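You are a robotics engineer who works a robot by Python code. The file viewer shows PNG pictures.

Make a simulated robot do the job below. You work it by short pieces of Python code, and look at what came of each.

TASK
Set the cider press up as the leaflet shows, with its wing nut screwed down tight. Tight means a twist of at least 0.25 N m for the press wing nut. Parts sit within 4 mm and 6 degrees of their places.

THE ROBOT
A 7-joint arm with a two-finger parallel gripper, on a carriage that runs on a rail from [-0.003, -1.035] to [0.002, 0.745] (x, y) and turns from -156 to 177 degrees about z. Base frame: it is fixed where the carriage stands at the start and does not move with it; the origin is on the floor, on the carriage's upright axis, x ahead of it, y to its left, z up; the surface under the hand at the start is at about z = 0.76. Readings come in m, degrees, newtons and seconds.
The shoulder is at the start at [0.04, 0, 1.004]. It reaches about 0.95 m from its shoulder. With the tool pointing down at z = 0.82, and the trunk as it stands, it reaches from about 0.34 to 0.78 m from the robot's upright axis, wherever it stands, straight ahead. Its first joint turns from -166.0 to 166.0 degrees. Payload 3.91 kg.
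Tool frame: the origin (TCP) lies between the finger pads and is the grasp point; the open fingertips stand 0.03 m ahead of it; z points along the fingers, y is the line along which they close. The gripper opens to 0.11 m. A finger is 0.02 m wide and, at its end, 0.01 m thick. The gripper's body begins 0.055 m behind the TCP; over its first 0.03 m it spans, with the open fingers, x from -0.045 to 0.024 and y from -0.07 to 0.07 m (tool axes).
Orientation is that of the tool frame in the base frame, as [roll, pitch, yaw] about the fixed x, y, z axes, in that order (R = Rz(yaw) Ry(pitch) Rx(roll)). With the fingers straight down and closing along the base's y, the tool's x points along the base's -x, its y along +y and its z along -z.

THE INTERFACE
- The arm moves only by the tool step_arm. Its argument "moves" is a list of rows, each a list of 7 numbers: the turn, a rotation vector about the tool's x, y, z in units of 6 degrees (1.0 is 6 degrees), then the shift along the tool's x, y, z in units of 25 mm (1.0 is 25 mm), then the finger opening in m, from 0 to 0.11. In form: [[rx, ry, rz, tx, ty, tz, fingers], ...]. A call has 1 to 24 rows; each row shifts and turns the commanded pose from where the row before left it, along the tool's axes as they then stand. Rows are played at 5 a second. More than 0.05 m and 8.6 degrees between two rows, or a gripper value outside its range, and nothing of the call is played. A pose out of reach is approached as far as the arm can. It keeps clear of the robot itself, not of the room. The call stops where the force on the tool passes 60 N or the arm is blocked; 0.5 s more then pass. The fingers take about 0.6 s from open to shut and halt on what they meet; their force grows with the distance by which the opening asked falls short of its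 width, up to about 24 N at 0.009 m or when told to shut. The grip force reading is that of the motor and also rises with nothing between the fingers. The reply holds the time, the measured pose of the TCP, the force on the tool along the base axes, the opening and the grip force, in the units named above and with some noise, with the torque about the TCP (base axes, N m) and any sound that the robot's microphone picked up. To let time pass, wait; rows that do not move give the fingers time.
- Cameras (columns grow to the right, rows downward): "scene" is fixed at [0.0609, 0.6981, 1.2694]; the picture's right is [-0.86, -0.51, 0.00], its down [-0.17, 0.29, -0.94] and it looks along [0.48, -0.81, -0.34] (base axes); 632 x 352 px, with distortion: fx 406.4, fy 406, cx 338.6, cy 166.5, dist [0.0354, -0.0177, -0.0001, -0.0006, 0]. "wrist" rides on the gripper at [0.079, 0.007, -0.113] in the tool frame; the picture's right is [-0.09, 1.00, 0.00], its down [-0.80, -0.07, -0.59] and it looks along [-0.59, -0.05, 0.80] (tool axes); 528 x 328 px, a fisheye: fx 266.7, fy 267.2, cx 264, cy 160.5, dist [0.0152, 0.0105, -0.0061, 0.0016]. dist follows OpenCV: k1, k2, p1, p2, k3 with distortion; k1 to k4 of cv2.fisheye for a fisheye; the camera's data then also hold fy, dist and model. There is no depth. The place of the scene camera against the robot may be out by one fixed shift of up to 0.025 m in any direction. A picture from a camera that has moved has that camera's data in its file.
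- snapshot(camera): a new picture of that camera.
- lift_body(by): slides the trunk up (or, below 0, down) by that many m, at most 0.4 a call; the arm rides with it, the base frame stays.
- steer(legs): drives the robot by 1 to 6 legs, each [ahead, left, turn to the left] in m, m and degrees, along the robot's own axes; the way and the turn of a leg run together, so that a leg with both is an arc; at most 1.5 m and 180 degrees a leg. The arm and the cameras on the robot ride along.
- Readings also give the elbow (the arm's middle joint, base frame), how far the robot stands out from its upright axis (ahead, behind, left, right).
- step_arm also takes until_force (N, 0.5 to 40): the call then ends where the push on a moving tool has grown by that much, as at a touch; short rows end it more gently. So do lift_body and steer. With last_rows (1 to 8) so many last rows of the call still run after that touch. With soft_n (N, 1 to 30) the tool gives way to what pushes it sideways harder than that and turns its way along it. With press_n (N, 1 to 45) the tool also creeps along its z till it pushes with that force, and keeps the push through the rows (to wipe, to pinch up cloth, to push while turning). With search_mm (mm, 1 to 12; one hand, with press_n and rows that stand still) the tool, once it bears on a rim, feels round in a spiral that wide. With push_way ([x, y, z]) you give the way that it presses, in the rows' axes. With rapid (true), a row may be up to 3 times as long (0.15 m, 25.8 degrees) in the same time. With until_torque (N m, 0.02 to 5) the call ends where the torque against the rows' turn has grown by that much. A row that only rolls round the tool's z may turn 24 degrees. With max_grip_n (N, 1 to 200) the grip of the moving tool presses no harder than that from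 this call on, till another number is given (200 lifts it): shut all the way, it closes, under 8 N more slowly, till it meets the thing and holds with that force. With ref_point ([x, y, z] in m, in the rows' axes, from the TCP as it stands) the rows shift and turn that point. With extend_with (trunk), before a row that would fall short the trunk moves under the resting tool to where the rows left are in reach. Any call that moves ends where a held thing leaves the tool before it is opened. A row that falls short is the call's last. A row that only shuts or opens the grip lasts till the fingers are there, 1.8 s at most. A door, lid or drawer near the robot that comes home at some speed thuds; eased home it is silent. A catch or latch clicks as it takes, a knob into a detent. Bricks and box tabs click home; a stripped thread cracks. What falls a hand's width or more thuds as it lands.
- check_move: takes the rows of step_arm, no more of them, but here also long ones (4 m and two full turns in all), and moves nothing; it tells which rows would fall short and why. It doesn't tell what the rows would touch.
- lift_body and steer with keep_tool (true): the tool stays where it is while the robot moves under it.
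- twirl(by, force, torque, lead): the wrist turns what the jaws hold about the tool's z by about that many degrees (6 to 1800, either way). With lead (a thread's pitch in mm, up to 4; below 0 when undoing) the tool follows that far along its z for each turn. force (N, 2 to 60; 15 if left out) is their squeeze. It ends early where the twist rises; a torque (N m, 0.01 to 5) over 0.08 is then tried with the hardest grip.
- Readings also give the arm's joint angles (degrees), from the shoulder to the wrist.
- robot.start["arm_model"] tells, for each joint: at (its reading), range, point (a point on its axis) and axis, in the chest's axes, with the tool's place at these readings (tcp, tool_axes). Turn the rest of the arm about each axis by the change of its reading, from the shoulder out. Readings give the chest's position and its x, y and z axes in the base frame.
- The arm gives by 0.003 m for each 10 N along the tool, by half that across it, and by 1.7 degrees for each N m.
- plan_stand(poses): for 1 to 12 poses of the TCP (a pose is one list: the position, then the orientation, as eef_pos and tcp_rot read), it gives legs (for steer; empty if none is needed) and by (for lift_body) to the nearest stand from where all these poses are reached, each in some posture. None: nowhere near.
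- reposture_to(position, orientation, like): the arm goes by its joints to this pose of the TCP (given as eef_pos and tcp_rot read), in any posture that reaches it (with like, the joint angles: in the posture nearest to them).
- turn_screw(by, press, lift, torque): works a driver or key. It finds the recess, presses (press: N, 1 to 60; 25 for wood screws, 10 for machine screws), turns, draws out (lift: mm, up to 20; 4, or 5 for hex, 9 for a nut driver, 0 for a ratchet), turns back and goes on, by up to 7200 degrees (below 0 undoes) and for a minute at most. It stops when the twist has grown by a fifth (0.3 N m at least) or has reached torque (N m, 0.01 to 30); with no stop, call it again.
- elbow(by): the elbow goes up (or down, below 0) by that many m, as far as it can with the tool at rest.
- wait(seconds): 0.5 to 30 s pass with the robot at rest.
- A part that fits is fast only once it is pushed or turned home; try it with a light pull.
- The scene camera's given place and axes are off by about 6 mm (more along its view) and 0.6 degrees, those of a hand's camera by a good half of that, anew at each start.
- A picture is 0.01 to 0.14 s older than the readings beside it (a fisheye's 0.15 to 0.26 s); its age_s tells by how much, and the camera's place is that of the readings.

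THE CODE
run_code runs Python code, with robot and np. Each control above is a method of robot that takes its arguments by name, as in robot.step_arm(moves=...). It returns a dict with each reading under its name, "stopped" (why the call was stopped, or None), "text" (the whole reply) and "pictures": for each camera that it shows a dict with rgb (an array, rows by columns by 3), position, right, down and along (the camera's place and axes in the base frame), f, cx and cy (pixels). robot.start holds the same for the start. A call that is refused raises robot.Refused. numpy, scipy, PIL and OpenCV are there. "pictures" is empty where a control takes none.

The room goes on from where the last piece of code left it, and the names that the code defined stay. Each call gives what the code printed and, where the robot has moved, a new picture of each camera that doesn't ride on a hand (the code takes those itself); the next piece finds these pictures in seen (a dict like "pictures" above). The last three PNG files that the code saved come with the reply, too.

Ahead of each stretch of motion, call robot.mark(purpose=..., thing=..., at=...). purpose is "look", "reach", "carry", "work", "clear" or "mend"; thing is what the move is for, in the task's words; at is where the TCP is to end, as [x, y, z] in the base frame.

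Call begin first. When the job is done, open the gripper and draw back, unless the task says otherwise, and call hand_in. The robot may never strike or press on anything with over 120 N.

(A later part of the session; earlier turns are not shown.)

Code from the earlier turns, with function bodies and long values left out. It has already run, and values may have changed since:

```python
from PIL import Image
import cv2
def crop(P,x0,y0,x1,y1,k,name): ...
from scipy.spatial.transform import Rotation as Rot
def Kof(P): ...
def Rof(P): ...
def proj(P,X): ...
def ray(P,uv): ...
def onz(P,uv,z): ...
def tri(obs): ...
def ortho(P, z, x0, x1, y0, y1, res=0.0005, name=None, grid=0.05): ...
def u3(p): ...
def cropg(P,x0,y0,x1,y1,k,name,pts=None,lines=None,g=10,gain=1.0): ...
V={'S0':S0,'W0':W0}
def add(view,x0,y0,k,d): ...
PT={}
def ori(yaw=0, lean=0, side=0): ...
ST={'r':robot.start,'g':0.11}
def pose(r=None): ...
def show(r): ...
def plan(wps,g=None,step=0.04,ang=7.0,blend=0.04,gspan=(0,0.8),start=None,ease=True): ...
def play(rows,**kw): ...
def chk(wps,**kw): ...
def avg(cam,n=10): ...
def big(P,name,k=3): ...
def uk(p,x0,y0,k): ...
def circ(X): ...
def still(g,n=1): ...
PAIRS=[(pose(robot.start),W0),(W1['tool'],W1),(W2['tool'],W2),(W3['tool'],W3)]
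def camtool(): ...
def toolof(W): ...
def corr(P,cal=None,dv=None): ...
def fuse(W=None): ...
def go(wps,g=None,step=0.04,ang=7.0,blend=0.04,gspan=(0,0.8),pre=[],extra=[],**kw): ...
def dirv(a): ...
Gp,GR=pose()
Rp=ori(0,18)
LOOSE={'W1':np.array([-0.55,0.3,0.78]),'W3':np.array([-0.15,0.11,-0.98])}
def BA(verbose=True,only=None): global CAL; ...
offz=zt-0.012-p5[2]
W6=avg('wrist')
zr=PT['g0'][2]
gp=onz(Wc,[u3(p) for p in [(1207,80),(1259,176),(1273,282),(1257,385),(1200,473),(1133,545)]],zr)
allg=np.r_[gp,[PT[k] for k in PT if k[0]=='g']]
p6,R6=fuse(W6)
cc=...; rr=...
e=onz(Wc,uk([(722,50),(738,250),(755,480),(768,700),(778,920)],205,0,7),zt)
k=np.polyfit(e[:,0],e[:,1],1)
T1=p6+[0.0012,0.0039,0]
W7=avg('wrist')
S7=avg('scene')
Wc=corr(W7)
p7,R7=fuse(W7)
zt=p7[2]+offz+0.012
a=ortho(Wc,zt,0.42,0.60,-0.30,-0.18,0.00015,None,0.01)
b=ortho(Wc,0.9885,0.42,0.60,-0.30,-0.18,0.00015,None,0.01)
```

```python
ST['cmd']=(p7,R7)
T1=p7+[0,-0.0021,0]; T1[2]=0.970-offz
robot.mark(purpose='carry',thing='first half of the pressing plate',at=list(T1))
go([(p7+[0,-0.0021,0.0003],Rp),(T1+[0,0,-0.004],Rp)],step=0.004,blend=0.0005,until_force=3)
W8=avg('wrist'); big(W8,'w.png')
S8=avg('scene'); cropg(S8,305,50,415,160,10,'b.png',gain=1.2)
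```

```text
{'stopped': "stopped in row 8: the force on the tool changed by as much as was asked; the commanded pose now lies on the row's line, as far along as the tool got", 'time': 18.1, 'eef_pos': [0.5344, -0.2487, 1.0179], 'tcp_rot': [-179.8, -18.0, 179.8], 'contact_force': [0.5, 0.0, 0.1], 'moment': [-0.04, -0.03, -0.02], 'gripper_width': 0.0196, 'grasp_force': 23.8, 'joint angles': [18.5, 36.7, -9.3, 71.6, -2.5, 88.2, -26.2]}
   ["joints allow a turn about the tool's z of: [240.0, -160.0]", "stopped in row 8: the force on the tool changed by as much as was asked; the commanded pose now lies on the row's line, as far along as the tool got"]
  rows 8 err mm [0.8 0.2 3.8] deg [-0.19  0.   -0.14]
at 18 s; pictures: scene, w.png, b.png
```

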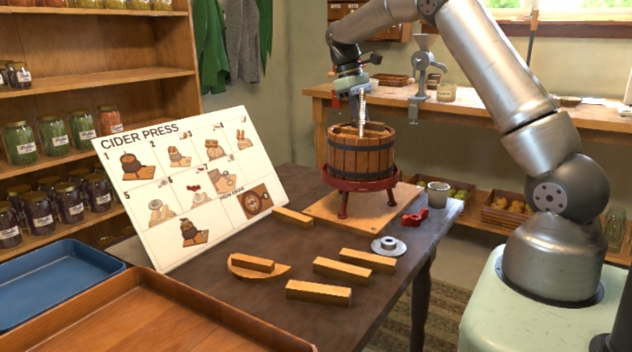

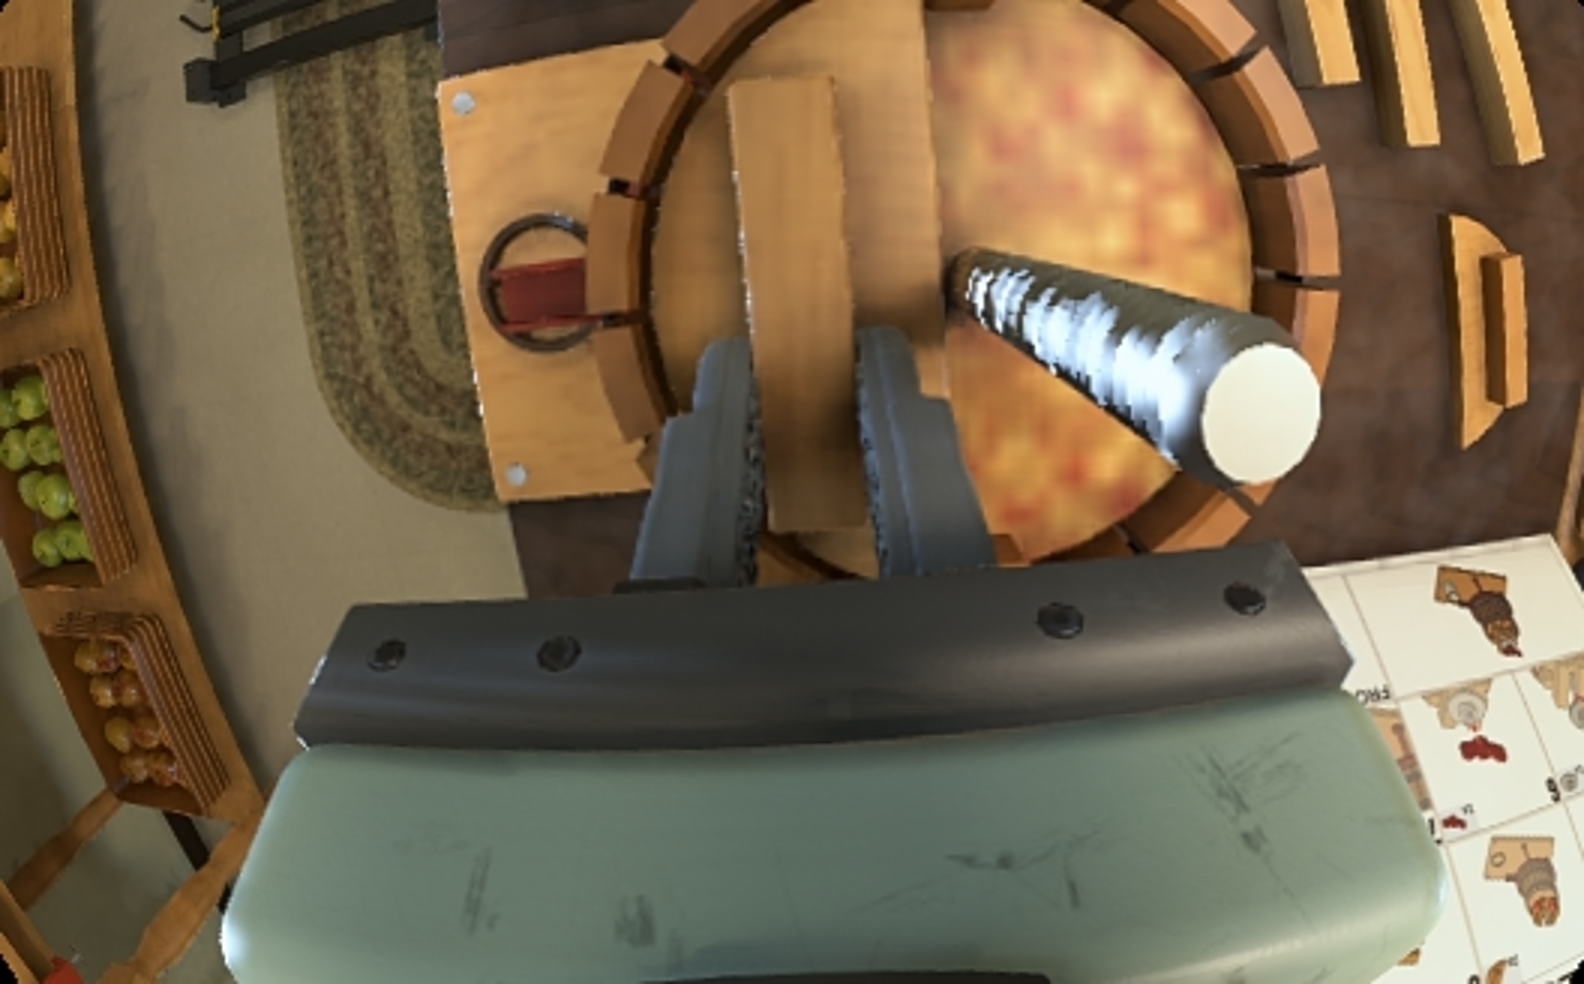

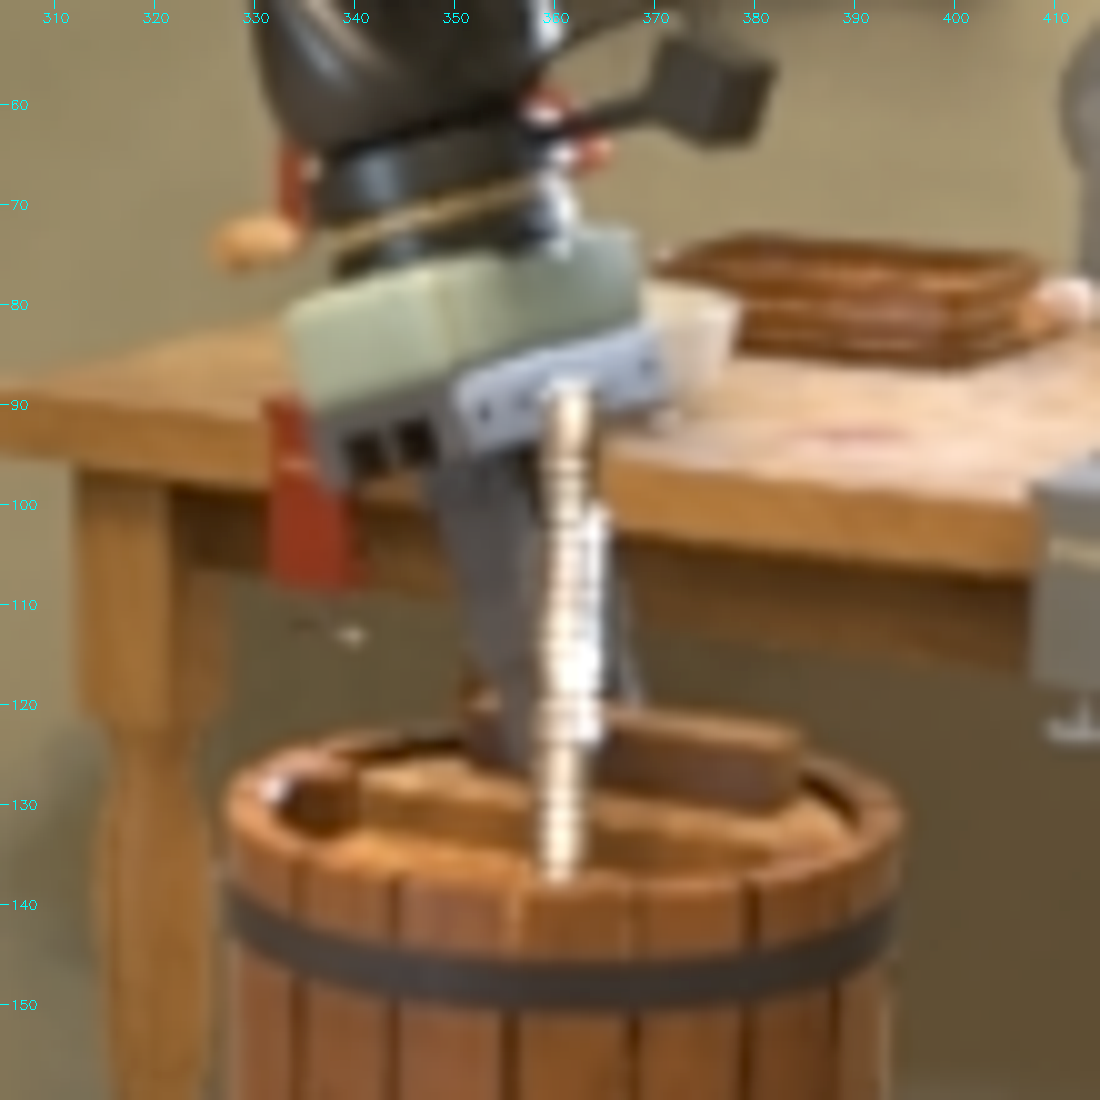

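```python
p8,R8=fuse(W8); ST['cmd']=(p8,R8); PAIRS.append((W8['tool'],W8)); T1f=p8.copy()
b2=np.mean([PT['P2b_'+k] for k in ('nl','nr','fl','fr')],0)
d=PT['P2b_fl']+PT['P2b_fr']-PT['P2b_nl']-PT['P2b_nr']; y2=np.degrees(np.arctan2(d[1],d[0])); print(b2,y2)
Rg=ori(y2,18); tip=b2+0.013*dirv(y2); tip[2]=0.780
G2=tip-Rg[:,2]*0.03
robot.mark(purpose='clear',thing='first half of the pressing plate',at=list(p8))
play(still(0.032))
robot.mark(purpose='reach',thing='second half of the pressing plate',at=list(G2))
go([(p8+[0.012,0,0.04],Rp),([0.585,-0.215,1.085],Rp),([0.595,-0.06,1.06],ori(4,18)),(G2+[0.004,-0.01,0.13],Rg),(G2+[0,0,0.045],Rg)],g=0.055,gspan=(0.4,0.9),extra=still(0.055,1))
W9=avg('wrist'); big(W9,'w.png'); PAIRS.append((W9['tool'],W9))
```

```text
[0.5557 0.1633 0.7929] 11.825165361002048
{'stopped': None, 'time': 18.8, 'eef_pos': [0.5321, -0.2497, 1.0174], 'tcp_rot': [179.6, -18.2, 179.9], 'contact_force': [0.0, 0.4, -0.4], 'moment': [-0.04, -0.02, -0.02], 'gripper_width': 0.0325, 'grasp_force': 0.1, 'joint angles': [18.8, 36.8, -9.2, 71.4, -2.3, 88.7, -26.5]}
   ['mean force: [0.24, 0.04, 0.09]', "joints allow a turn about the tool's z of: [240.0, -160.0]"]
{'stopped': None, 'time': 22.3, 'eef_pos': [0.5761, 0.1679, 0.8543], 'tcp_rot': [179.7, -17.8, -168.1], 'contact_force': [0.4, -1.0, -0.3], 'moment': [0.01, -0.01, 0.0], 'gripper_width': 0.0554, 'grasp_force': 0.1, 'joint angles': [-15.9, 48.5, 1.3, 77.1, 0.9, 72.2, 4.7]}
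   ["joints allow a turn about the tool's z of: [200.0, -210.0]"]
  rows 17 err mm [-1.4  0.1  0.8] deg [ 0.32 -0.14 -0.02]
at 22 s; pictures: scene, w.png
```

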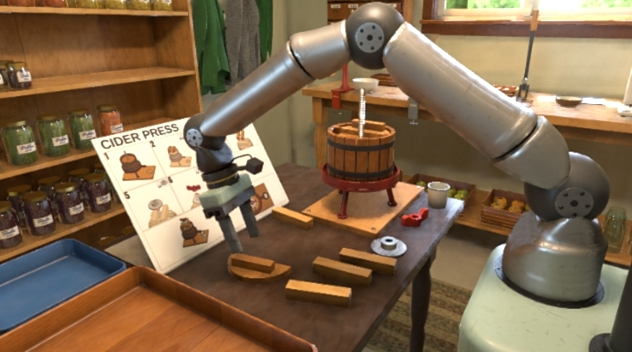

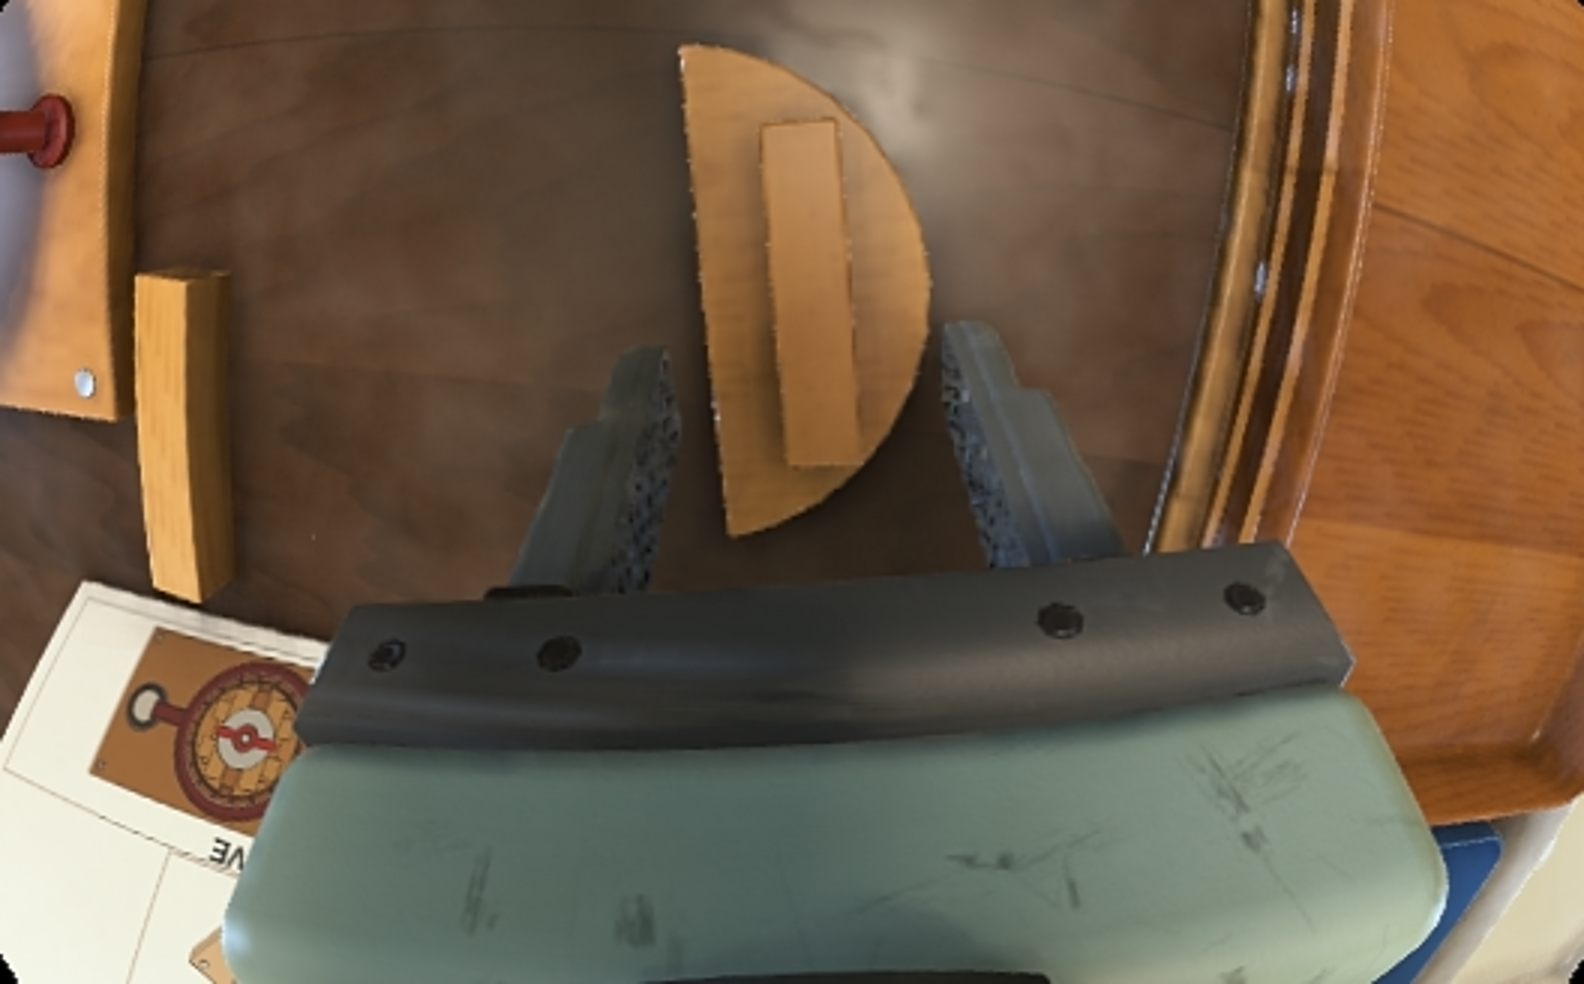

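```python
W9=avg('wrist',30); V['W9']=W9
Wc=corr(W9); e=onz(Wc,[u3(p) for p in [(761,126),(836,120),(860,464),(789,466)]],0.793); print(e,e.mean(0),b2)
add('W9',0,0,3,{'P2b_nr':(761,126),'P2b_nl':(836,120),'P2b_fl':(860,464),'P2b_fr':(789,466),'P2_n':(679,45),'screw3':(84,383),'D_nl':(187,279),'D_nr':(135,274),'D_fr':(154,588),'leaf_br':(84,580),'board_fl':(117,421)})
print(onz(Wc,[u3(p) for p in [(187,279),(135,274),(154,588),(202,603)]],0.7855))
ST['cmd']=fuse(W9)
go([(G2,Rg)],g=0.055,step=0.012,until_force=5,extra=still(0.055,1))
W10=avg('wrist',30); big(W10,'w.png'); PAIRS.append((W10['tool'],W10))
cropg(W9,20,195,120,290,14,'a.png')
```

```text
[[0.5151 0.1474 0.793 ]
 [0.5114 0.1651 0.793 ]
 [0.5965 0.1825 0.793 ]
 [0.5994 0.1643 0.793 ]] [0.5556 0.1648 0.793 ] [0.5557 0.1633 0.7929]
[[ 0.5637 -0.0312  0.7855]
 [ 0.5623 -0.0566  0.7855]
 [ 0.6784 -0.0666  0.7855]
 [ 0.6796 -0.0412  0.7855]]
{'stopped': None, 'time': 24.6, 'eef_pos': [0.5783, 0.1688, 0.8112], 'tcp_rot': [179.7, -18.3, -168.2], 'contact_force': [-1.1, -0.5, -0.4], 'moment': [-0.03, 0.0, -0.05], 'gripper_width': 0.0554, 'grasp_force': 0.0, 'joint angles': [-16.0, 52.8, 1.2, 76.5, 0.8, 68.8, 4.8]}
   ["joints allow a turn about the tool's z of: [200.0, -210.0]"]
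  rows 6 err mm [0.8 1.  2.7] deg [ 0.22  0.35 -0.12]
at 25 s; pictures: scene, w.png, a.png
```

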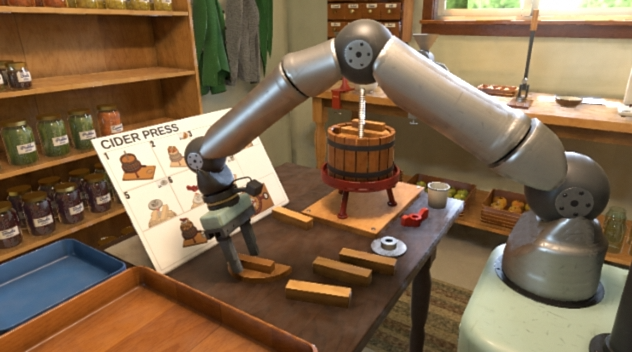

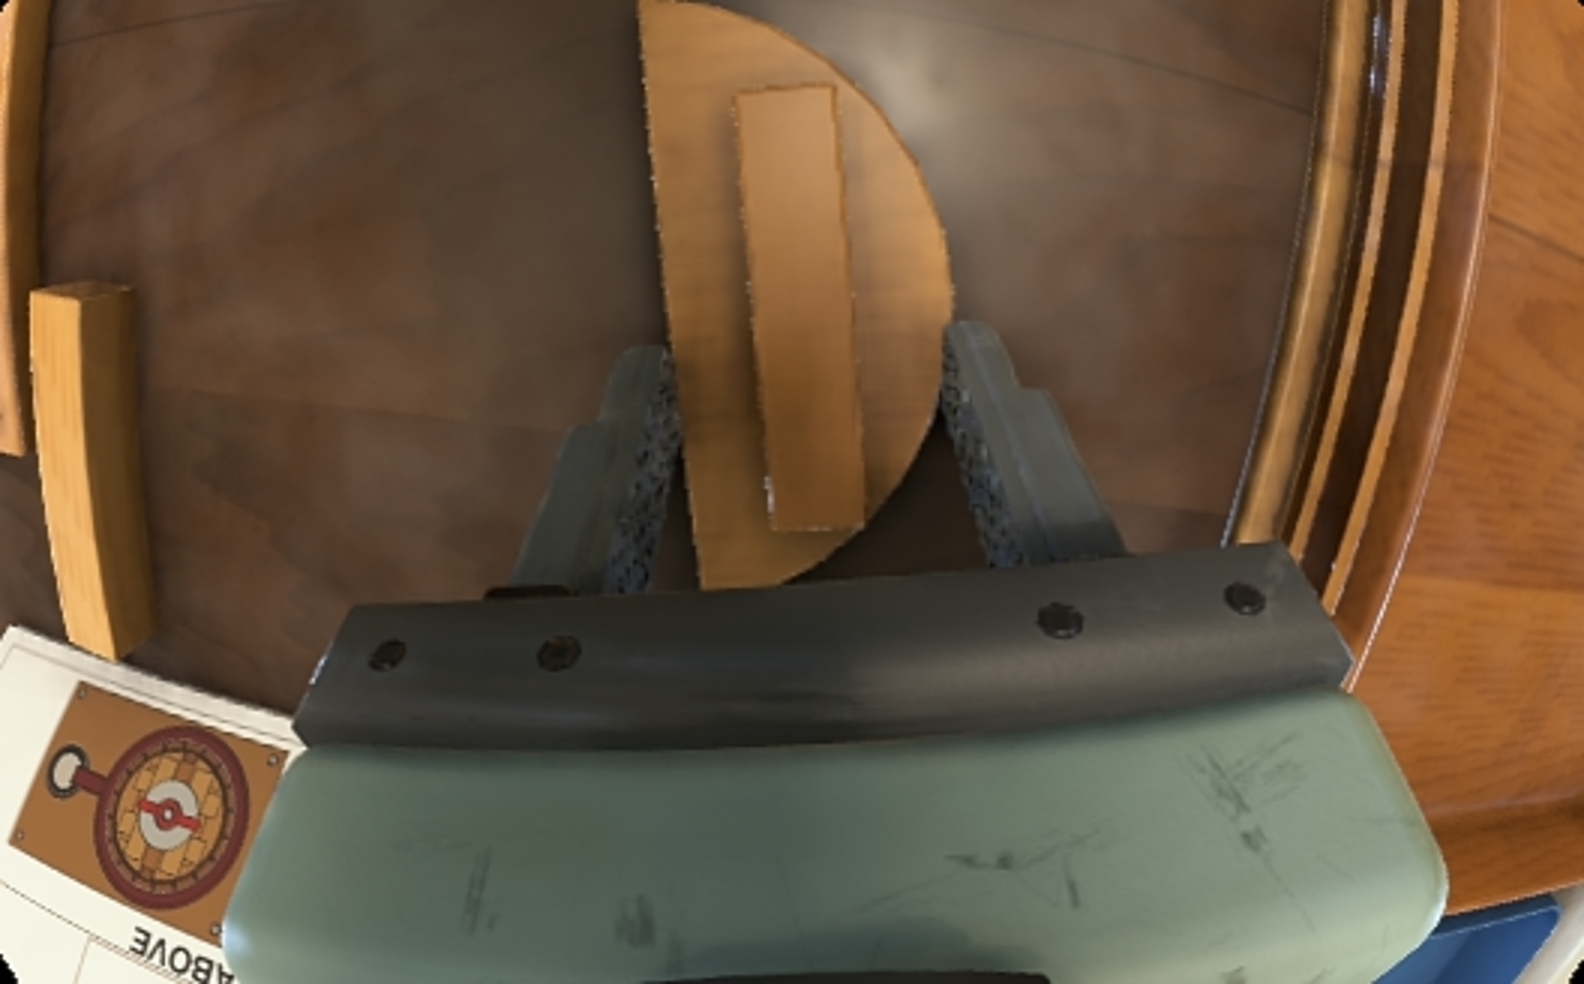

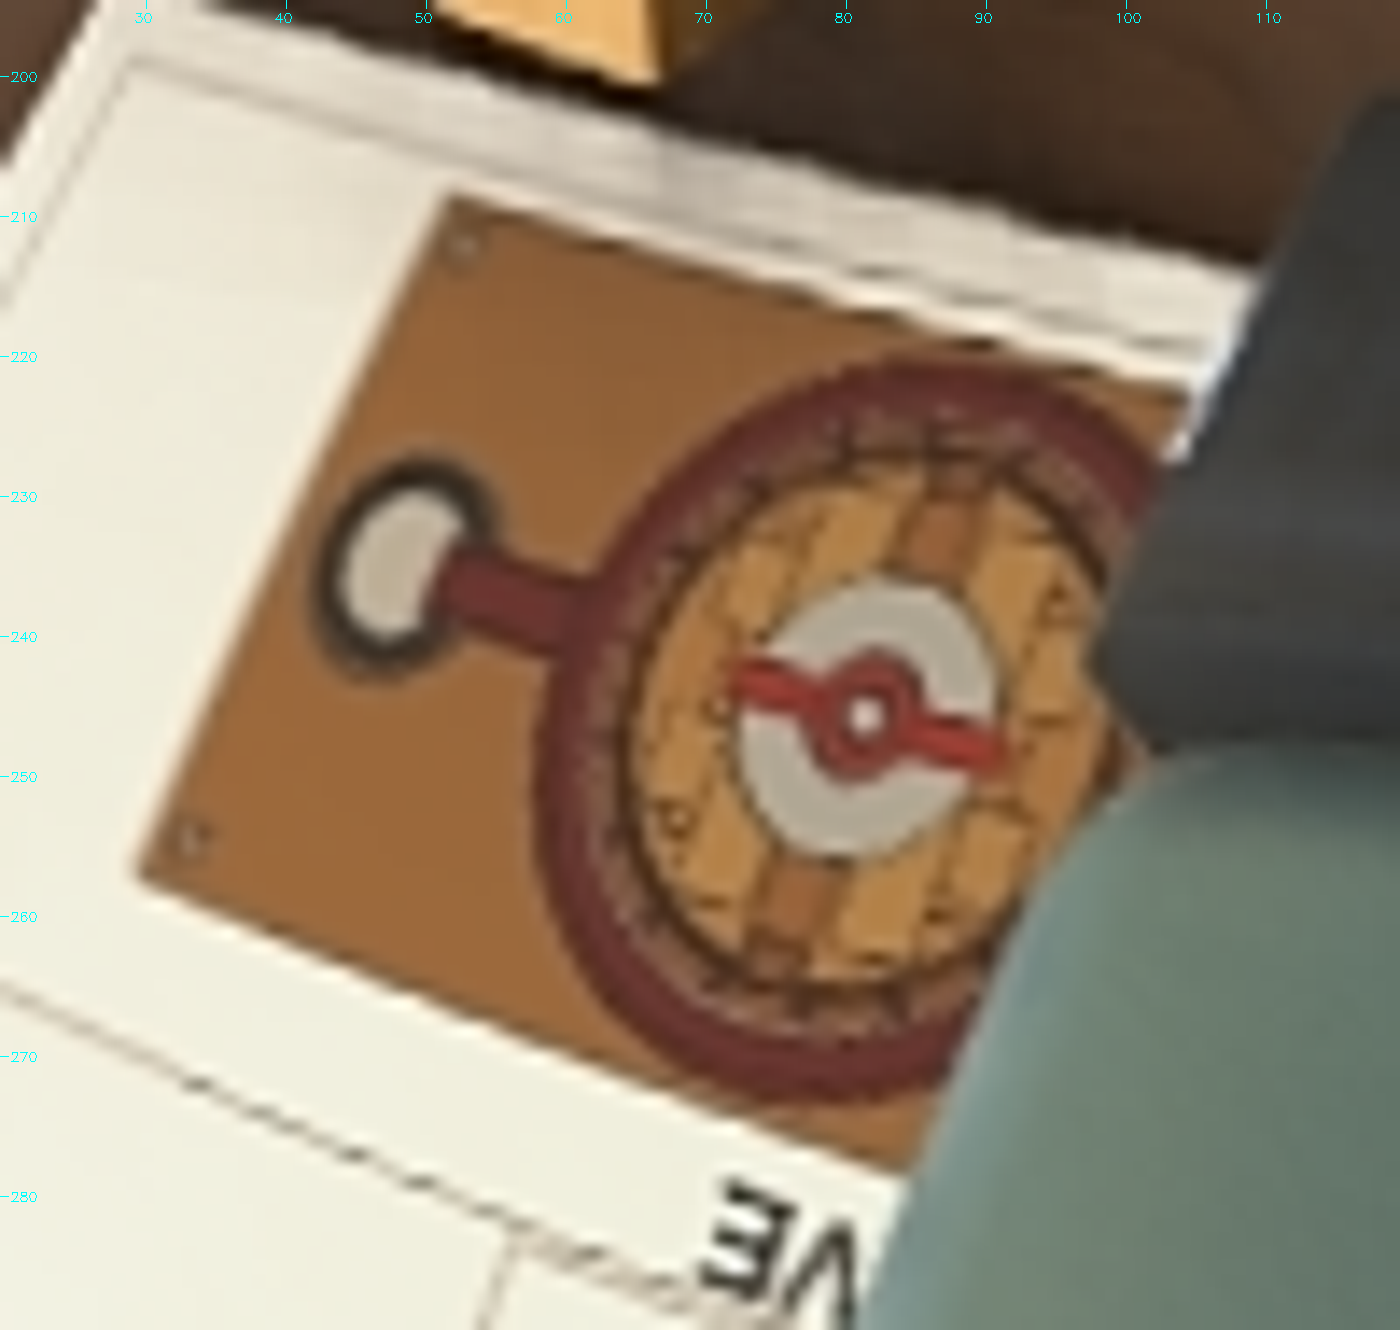

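```python
LOOSE['W9']=0
cropg(W10,0,220,105,325,14,'a.png')
print(pose()[0],toolof(W10)[0],robot.snapshot(camera='wrist').keys(),ST['r']['trunk travel left (down, up)'],ST['r']['chest position'])
```

```text
[0.5783 0.1688 0.8112] [0.5796 0.1684 0.8109] dict_keys(['stopped', 'text', 'taken', 'pictures']) [-0.449, 0.141] [0.0014, 0.0006, 1.0036]
at 25 s; pictures: a.png
```

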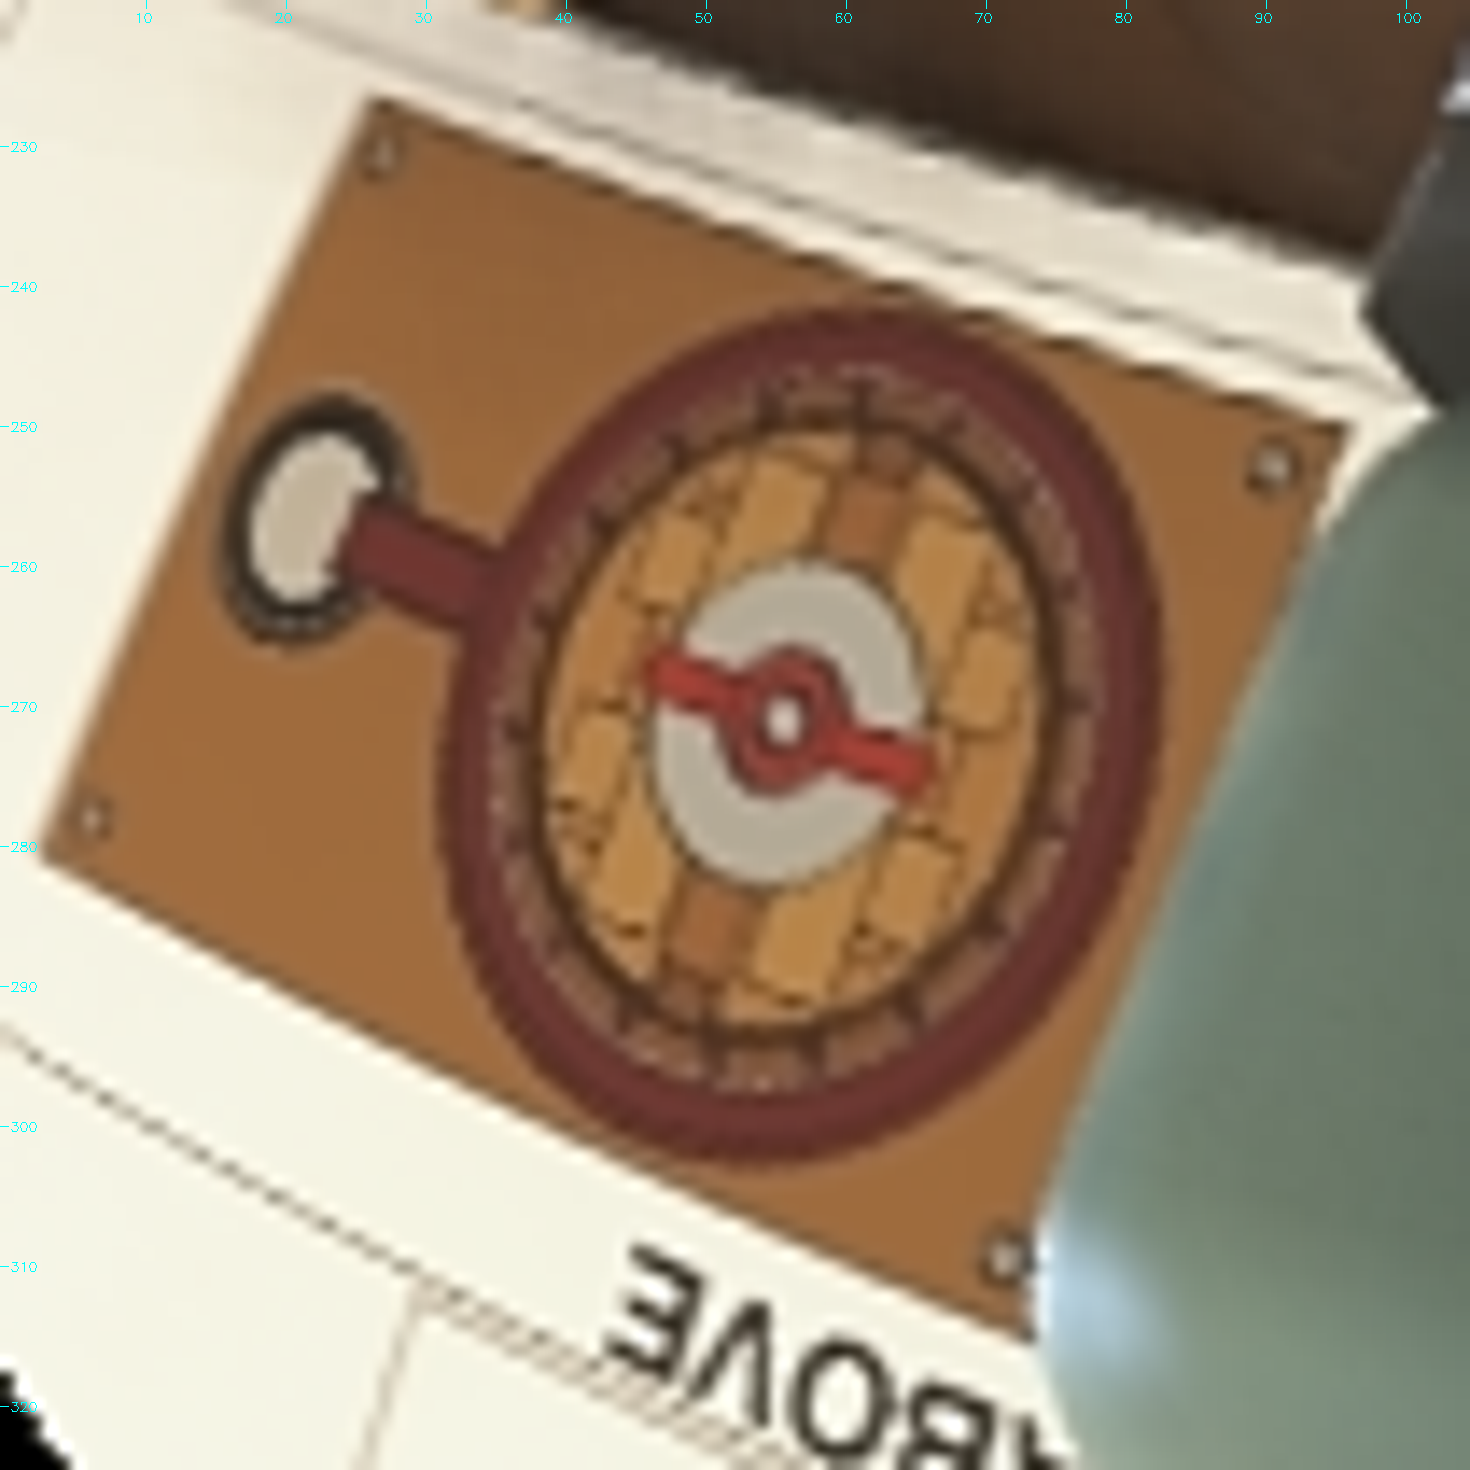

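```python
def rect_leaf(P,uvs,XY,ext=0.1,res=0.00014):
    r=ray(P,uvs); m=r.mean(0); m/=np.linalg.norm(m); a=np.cross(m,[0,0,1]); a/=np.linalg.norm(a); B=np.array([a,np.cross(m,a),m]).T
    n=r@B; n=n[:,:2]/n[:,2:]
    H,_=cv2.findHomography(np.array(XY,float),n)
    us=np.arange(-ext,ext,res); U,Vv=np.meshgrid(us,-us)
    q=np.stack([U,Vv,np.ones_like(U)],-1)@H.T; q=q/q[...,2:]
    uv=proj(P,P['position']+q@B.T).astype(np.float32)
    return cv2.remap(P['f32'],uv[...,0],uv[...,1],cv2.INTER_LANCZOS4)
L10=rect_leaf(W10,uk([(382,154),(90,815),(1273,466),(1005,1257)],0,220,14),[(0.201,-0.095),(0.201,0.095),(-0.105,-0.095),(-0.105,0.095)])
def ticks(im,ext=0.1,res=0.00014,name='a.png'):
    im=np.clip((im-40)*1.45,0,255).astype(np.uint8).copy()
    for t in np.arange(-0.09,0.091,0.01):
        c=int(round((t+ext)/res)); cv2.line(im,(c,0),(c,14),(0,255,255),1); cv2.putText(im,'%d'%round(t*1000),(c-12,30),0,0.5,(0,255,255),1); cv2.line(im,(0,c),(14,c),(0,255,255),1); cv2.putText(im,'%d'%round(-t*1000),(16,c+5),0,0.5,(0,255,255),1)
    Image.fromarray(im).save(name)
ticks(L10)
us=np.arange(-0.1,0.1,0.00014)
from scipy.signal import find_peaks
def prof(L,axis,a,b):
    g=L[...,:2].mean(-1)
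    if axis=='u': m=(-us>a)&(-us<b); pr=g[m].mean(0); x=us
    else: m=(us>a)&(us<b); pr=g[:,m].mean(1); x=-us
    pk,pp=find_peaks(-pr,prominence=4); print(axis,a,b,[(round(x[i]*1000,1),round(float(q))) for i,q in zip(pk,pp['prominences']) if abs(x[i])<0.07])
for a,b in ((0.046,0.056),(-0.056,-0.046)): prof(L10,'u',a,b); prof(L10,'v',a,b)
for a,b in ((0.022,0.036),(-0.036,-0.022)): prof(L10,'u',a,b); prof(L10,'v',a,b)
```

```text
u 0.046 0.056 [(np.float64(-60.5), 60), (np.float64(-40.8), 17), (np.float64(-10.8), 16), (np.float64(10.2), 59), (np.float64(23.5), 4), (np.float64(39.7), 23), (np.float64(58.1), 36)]
v 0.046 0.056 [(np.float64(55.8), 62), (np.float64(39.7), 31), (np.float64(31.0), 8), (np.float64(13.1), 56), (np.float64(5.1), 7), (np.float64(-4.7), 5), (np.float64(-12.1), 33), (np.float64(-38.9), 15), (np.float64(-57.1), 16)]
u -0.056 -0.046 [(np.float64(-55.5), 31), (np.float64(-41.3), 7), (np.float64(-11.0), 14), (np.float64(10.2), 54), (np.float64(22.9), 4), (np.float64(39.3), 15), (np.float64(59.7), 58)]
v -0.056 -0.046 [(np.float64(57.2), 25), (np.float64(40.4), 15), (np.float64(21.3), 6), (np.float64(12.9), 57), (np.float64(-0.5), 10), (np.float64(-12.0), 29), (np.float64(-43.1), 6), (np.float64(-55.8), 35)]
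u 0.022 0.036 [(np.float64(-39.9), 27), (np.float64(-31.7), 5), (np.float64(22.8), 5), (np.float64(30.3), 13), (np.float64(38.7), 32), (np.float64(48.7), 4)]
v 0.022 0.036 [(np.float64(69.6), 45), (np.float64(61.1), 9), (np.float64(52.7), 4), (np.float64(31.0), 26), (np.float64(4.7), 91), (np.float64(-3.5), 21), (np.float64(-31.7), 10), (np.float64(-50.5), 5), (np.float64(-60.0), 8), (np.float64(-69.4), 27)]
u -0.036 -0.022 [(np.float64(-40.4), 27), (np.float64(-29.9), 20), (np.float64(28.2), 6), (np.float64(38.3), 28)]
v -0.036 -0.022 [(np.float64(69.8), 38), (np.float64(60.4), 24), (np.float64(31.3), 19), (np.float64(4.7), 25), (np.float64(-3.9), 95), (np.float64(-30.3), 22), (np.float64(-60.0), 12), (np.float64(-69.1), 37)]
at 25 s; pictures: a.png
```

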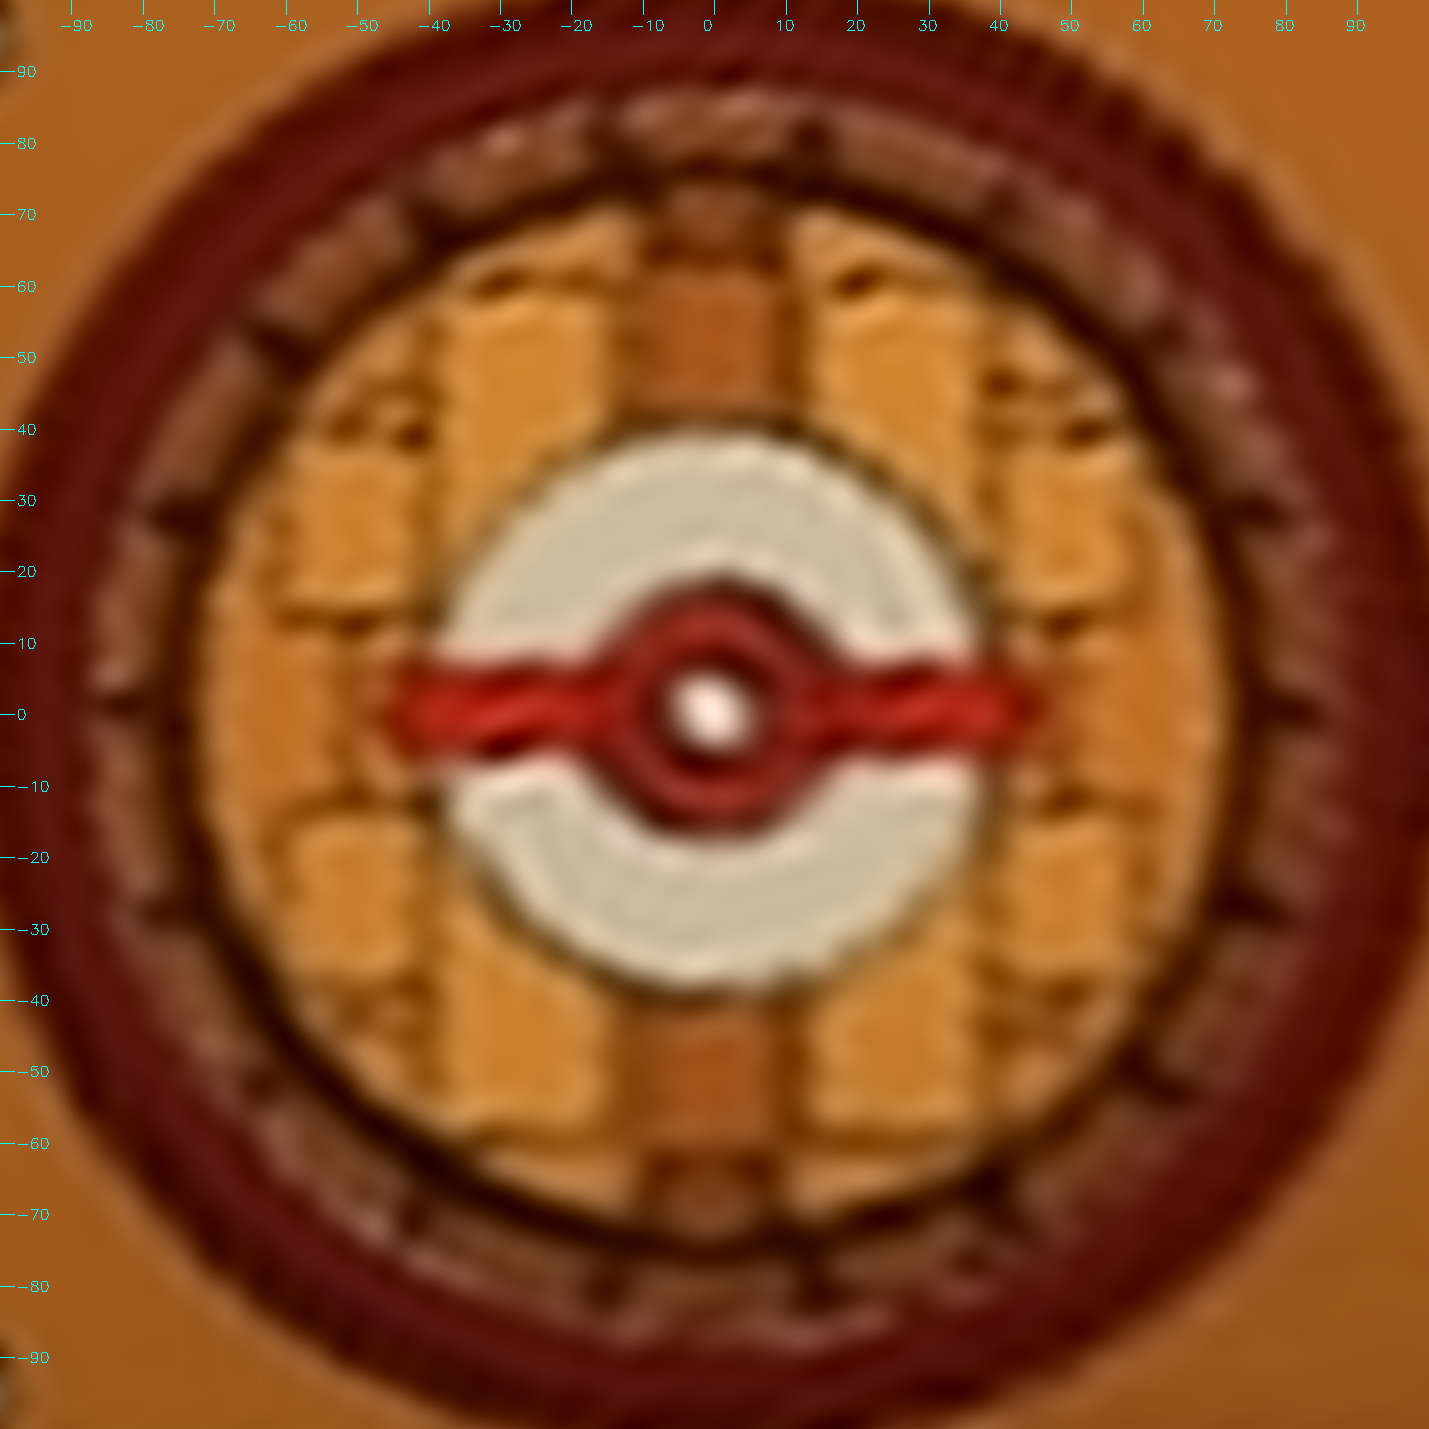

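```python
p,R=fuse(W10); ST['cmd']=(p,R)
go([(p+[-0.0005,0,-0.002],Rg)],g=0.035,step=0.004,extra=still(0.0))
Gp2,GR2=pose()
T2=np.array([0.5105,-0.169,1.0179])+[ (Gp2-b2)@dirv(y2),0,Gp2[2]-Gp[2]]; print(T2)
robot.mark(purpose='carry',thing='second half of the pressing plate',at=list(T2))
go([(Gp2+[0,-0.003,0.06],Rg),([0.55,-0.02,1.06],ori(2,18)),(T2+[0,0.022,0.05],Rp),(T2+[0,0.001,0.026],Rp)],blend=0.06,step=0.035,extra=still(0.0,3))
W11=avg('wrist'); V['W11']=W11; big(W11,'w.png'); PAIRS.append((W11['tool'],W11))
Wc=corr(W11); p11,R11=fuse(W11); zt=p11[2]-Gp2[2]+0.7728; print(p11,toolof(W11)[0],zt)
a=ortho(Wc,zt,0.42,0.60,-0.23,-0.11,0.00015,None,0.01); b=ortho(Wc,0.9885,0.42,0.60,-0.23,-0.11,0.00015,None,0.01)
Image.fromarray(np.hstack([a,b])).save('a.png')
```

```text
{'stopped': None, 'time': 25.4, 'eef_pos': [0.5776, 0.1685, 0.809], 'tcp_rot': [-179.9, -17.7, -168.3], 'contact_force': [0.4, -0.2, 0.9], 'moment': [0.0, 0.08, -0.01], 'gripper_width': 0.0192, 'grasp_force': 24.3, 'joint angles': [-16.2, 52.7, 1.1, 77.0, 0.7, 68.0, 5.0]}
   ["joints allow a turn about the tool's z of: [200.0, -210.0]"]
  rows 3 err mm [-0.9 -0.1 -0. ] deg [-0.03 -0.31 -0.09]
[ 0.533  -0.169   1.0186]
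{'stopped': None, 'time': 29.1, 'eef_pos': [0.5335, -0.167, 1.0459], 'tcp_rot': [-179.7, -18.1, 179.8], 'contact_force': [0.3, -0.6, -0.6], 'moment': [0.03, 0.01, -0.02], 'gripper_width': 0.0192, 'grasp_force': 24.1, 'joint angles': [11.3, 30.8, -8.1, 76.7, -1.9, 89.7, -18.5]}
   ['mean force: [0.03, -0.21, -0.97]', "joints allow a turn about the tool's z of: [230.0, -170.0]"]
  rows 18 err mm [0.5 1.  1.3] deg [-0.29  0.1  -0.11]
[ 0.5335 -0.1672  1.0456] [ 0.5335 -0.1673  1.0453] 1.0094070131570456
at 29 s; pictures: scene, w.png, a.png
```

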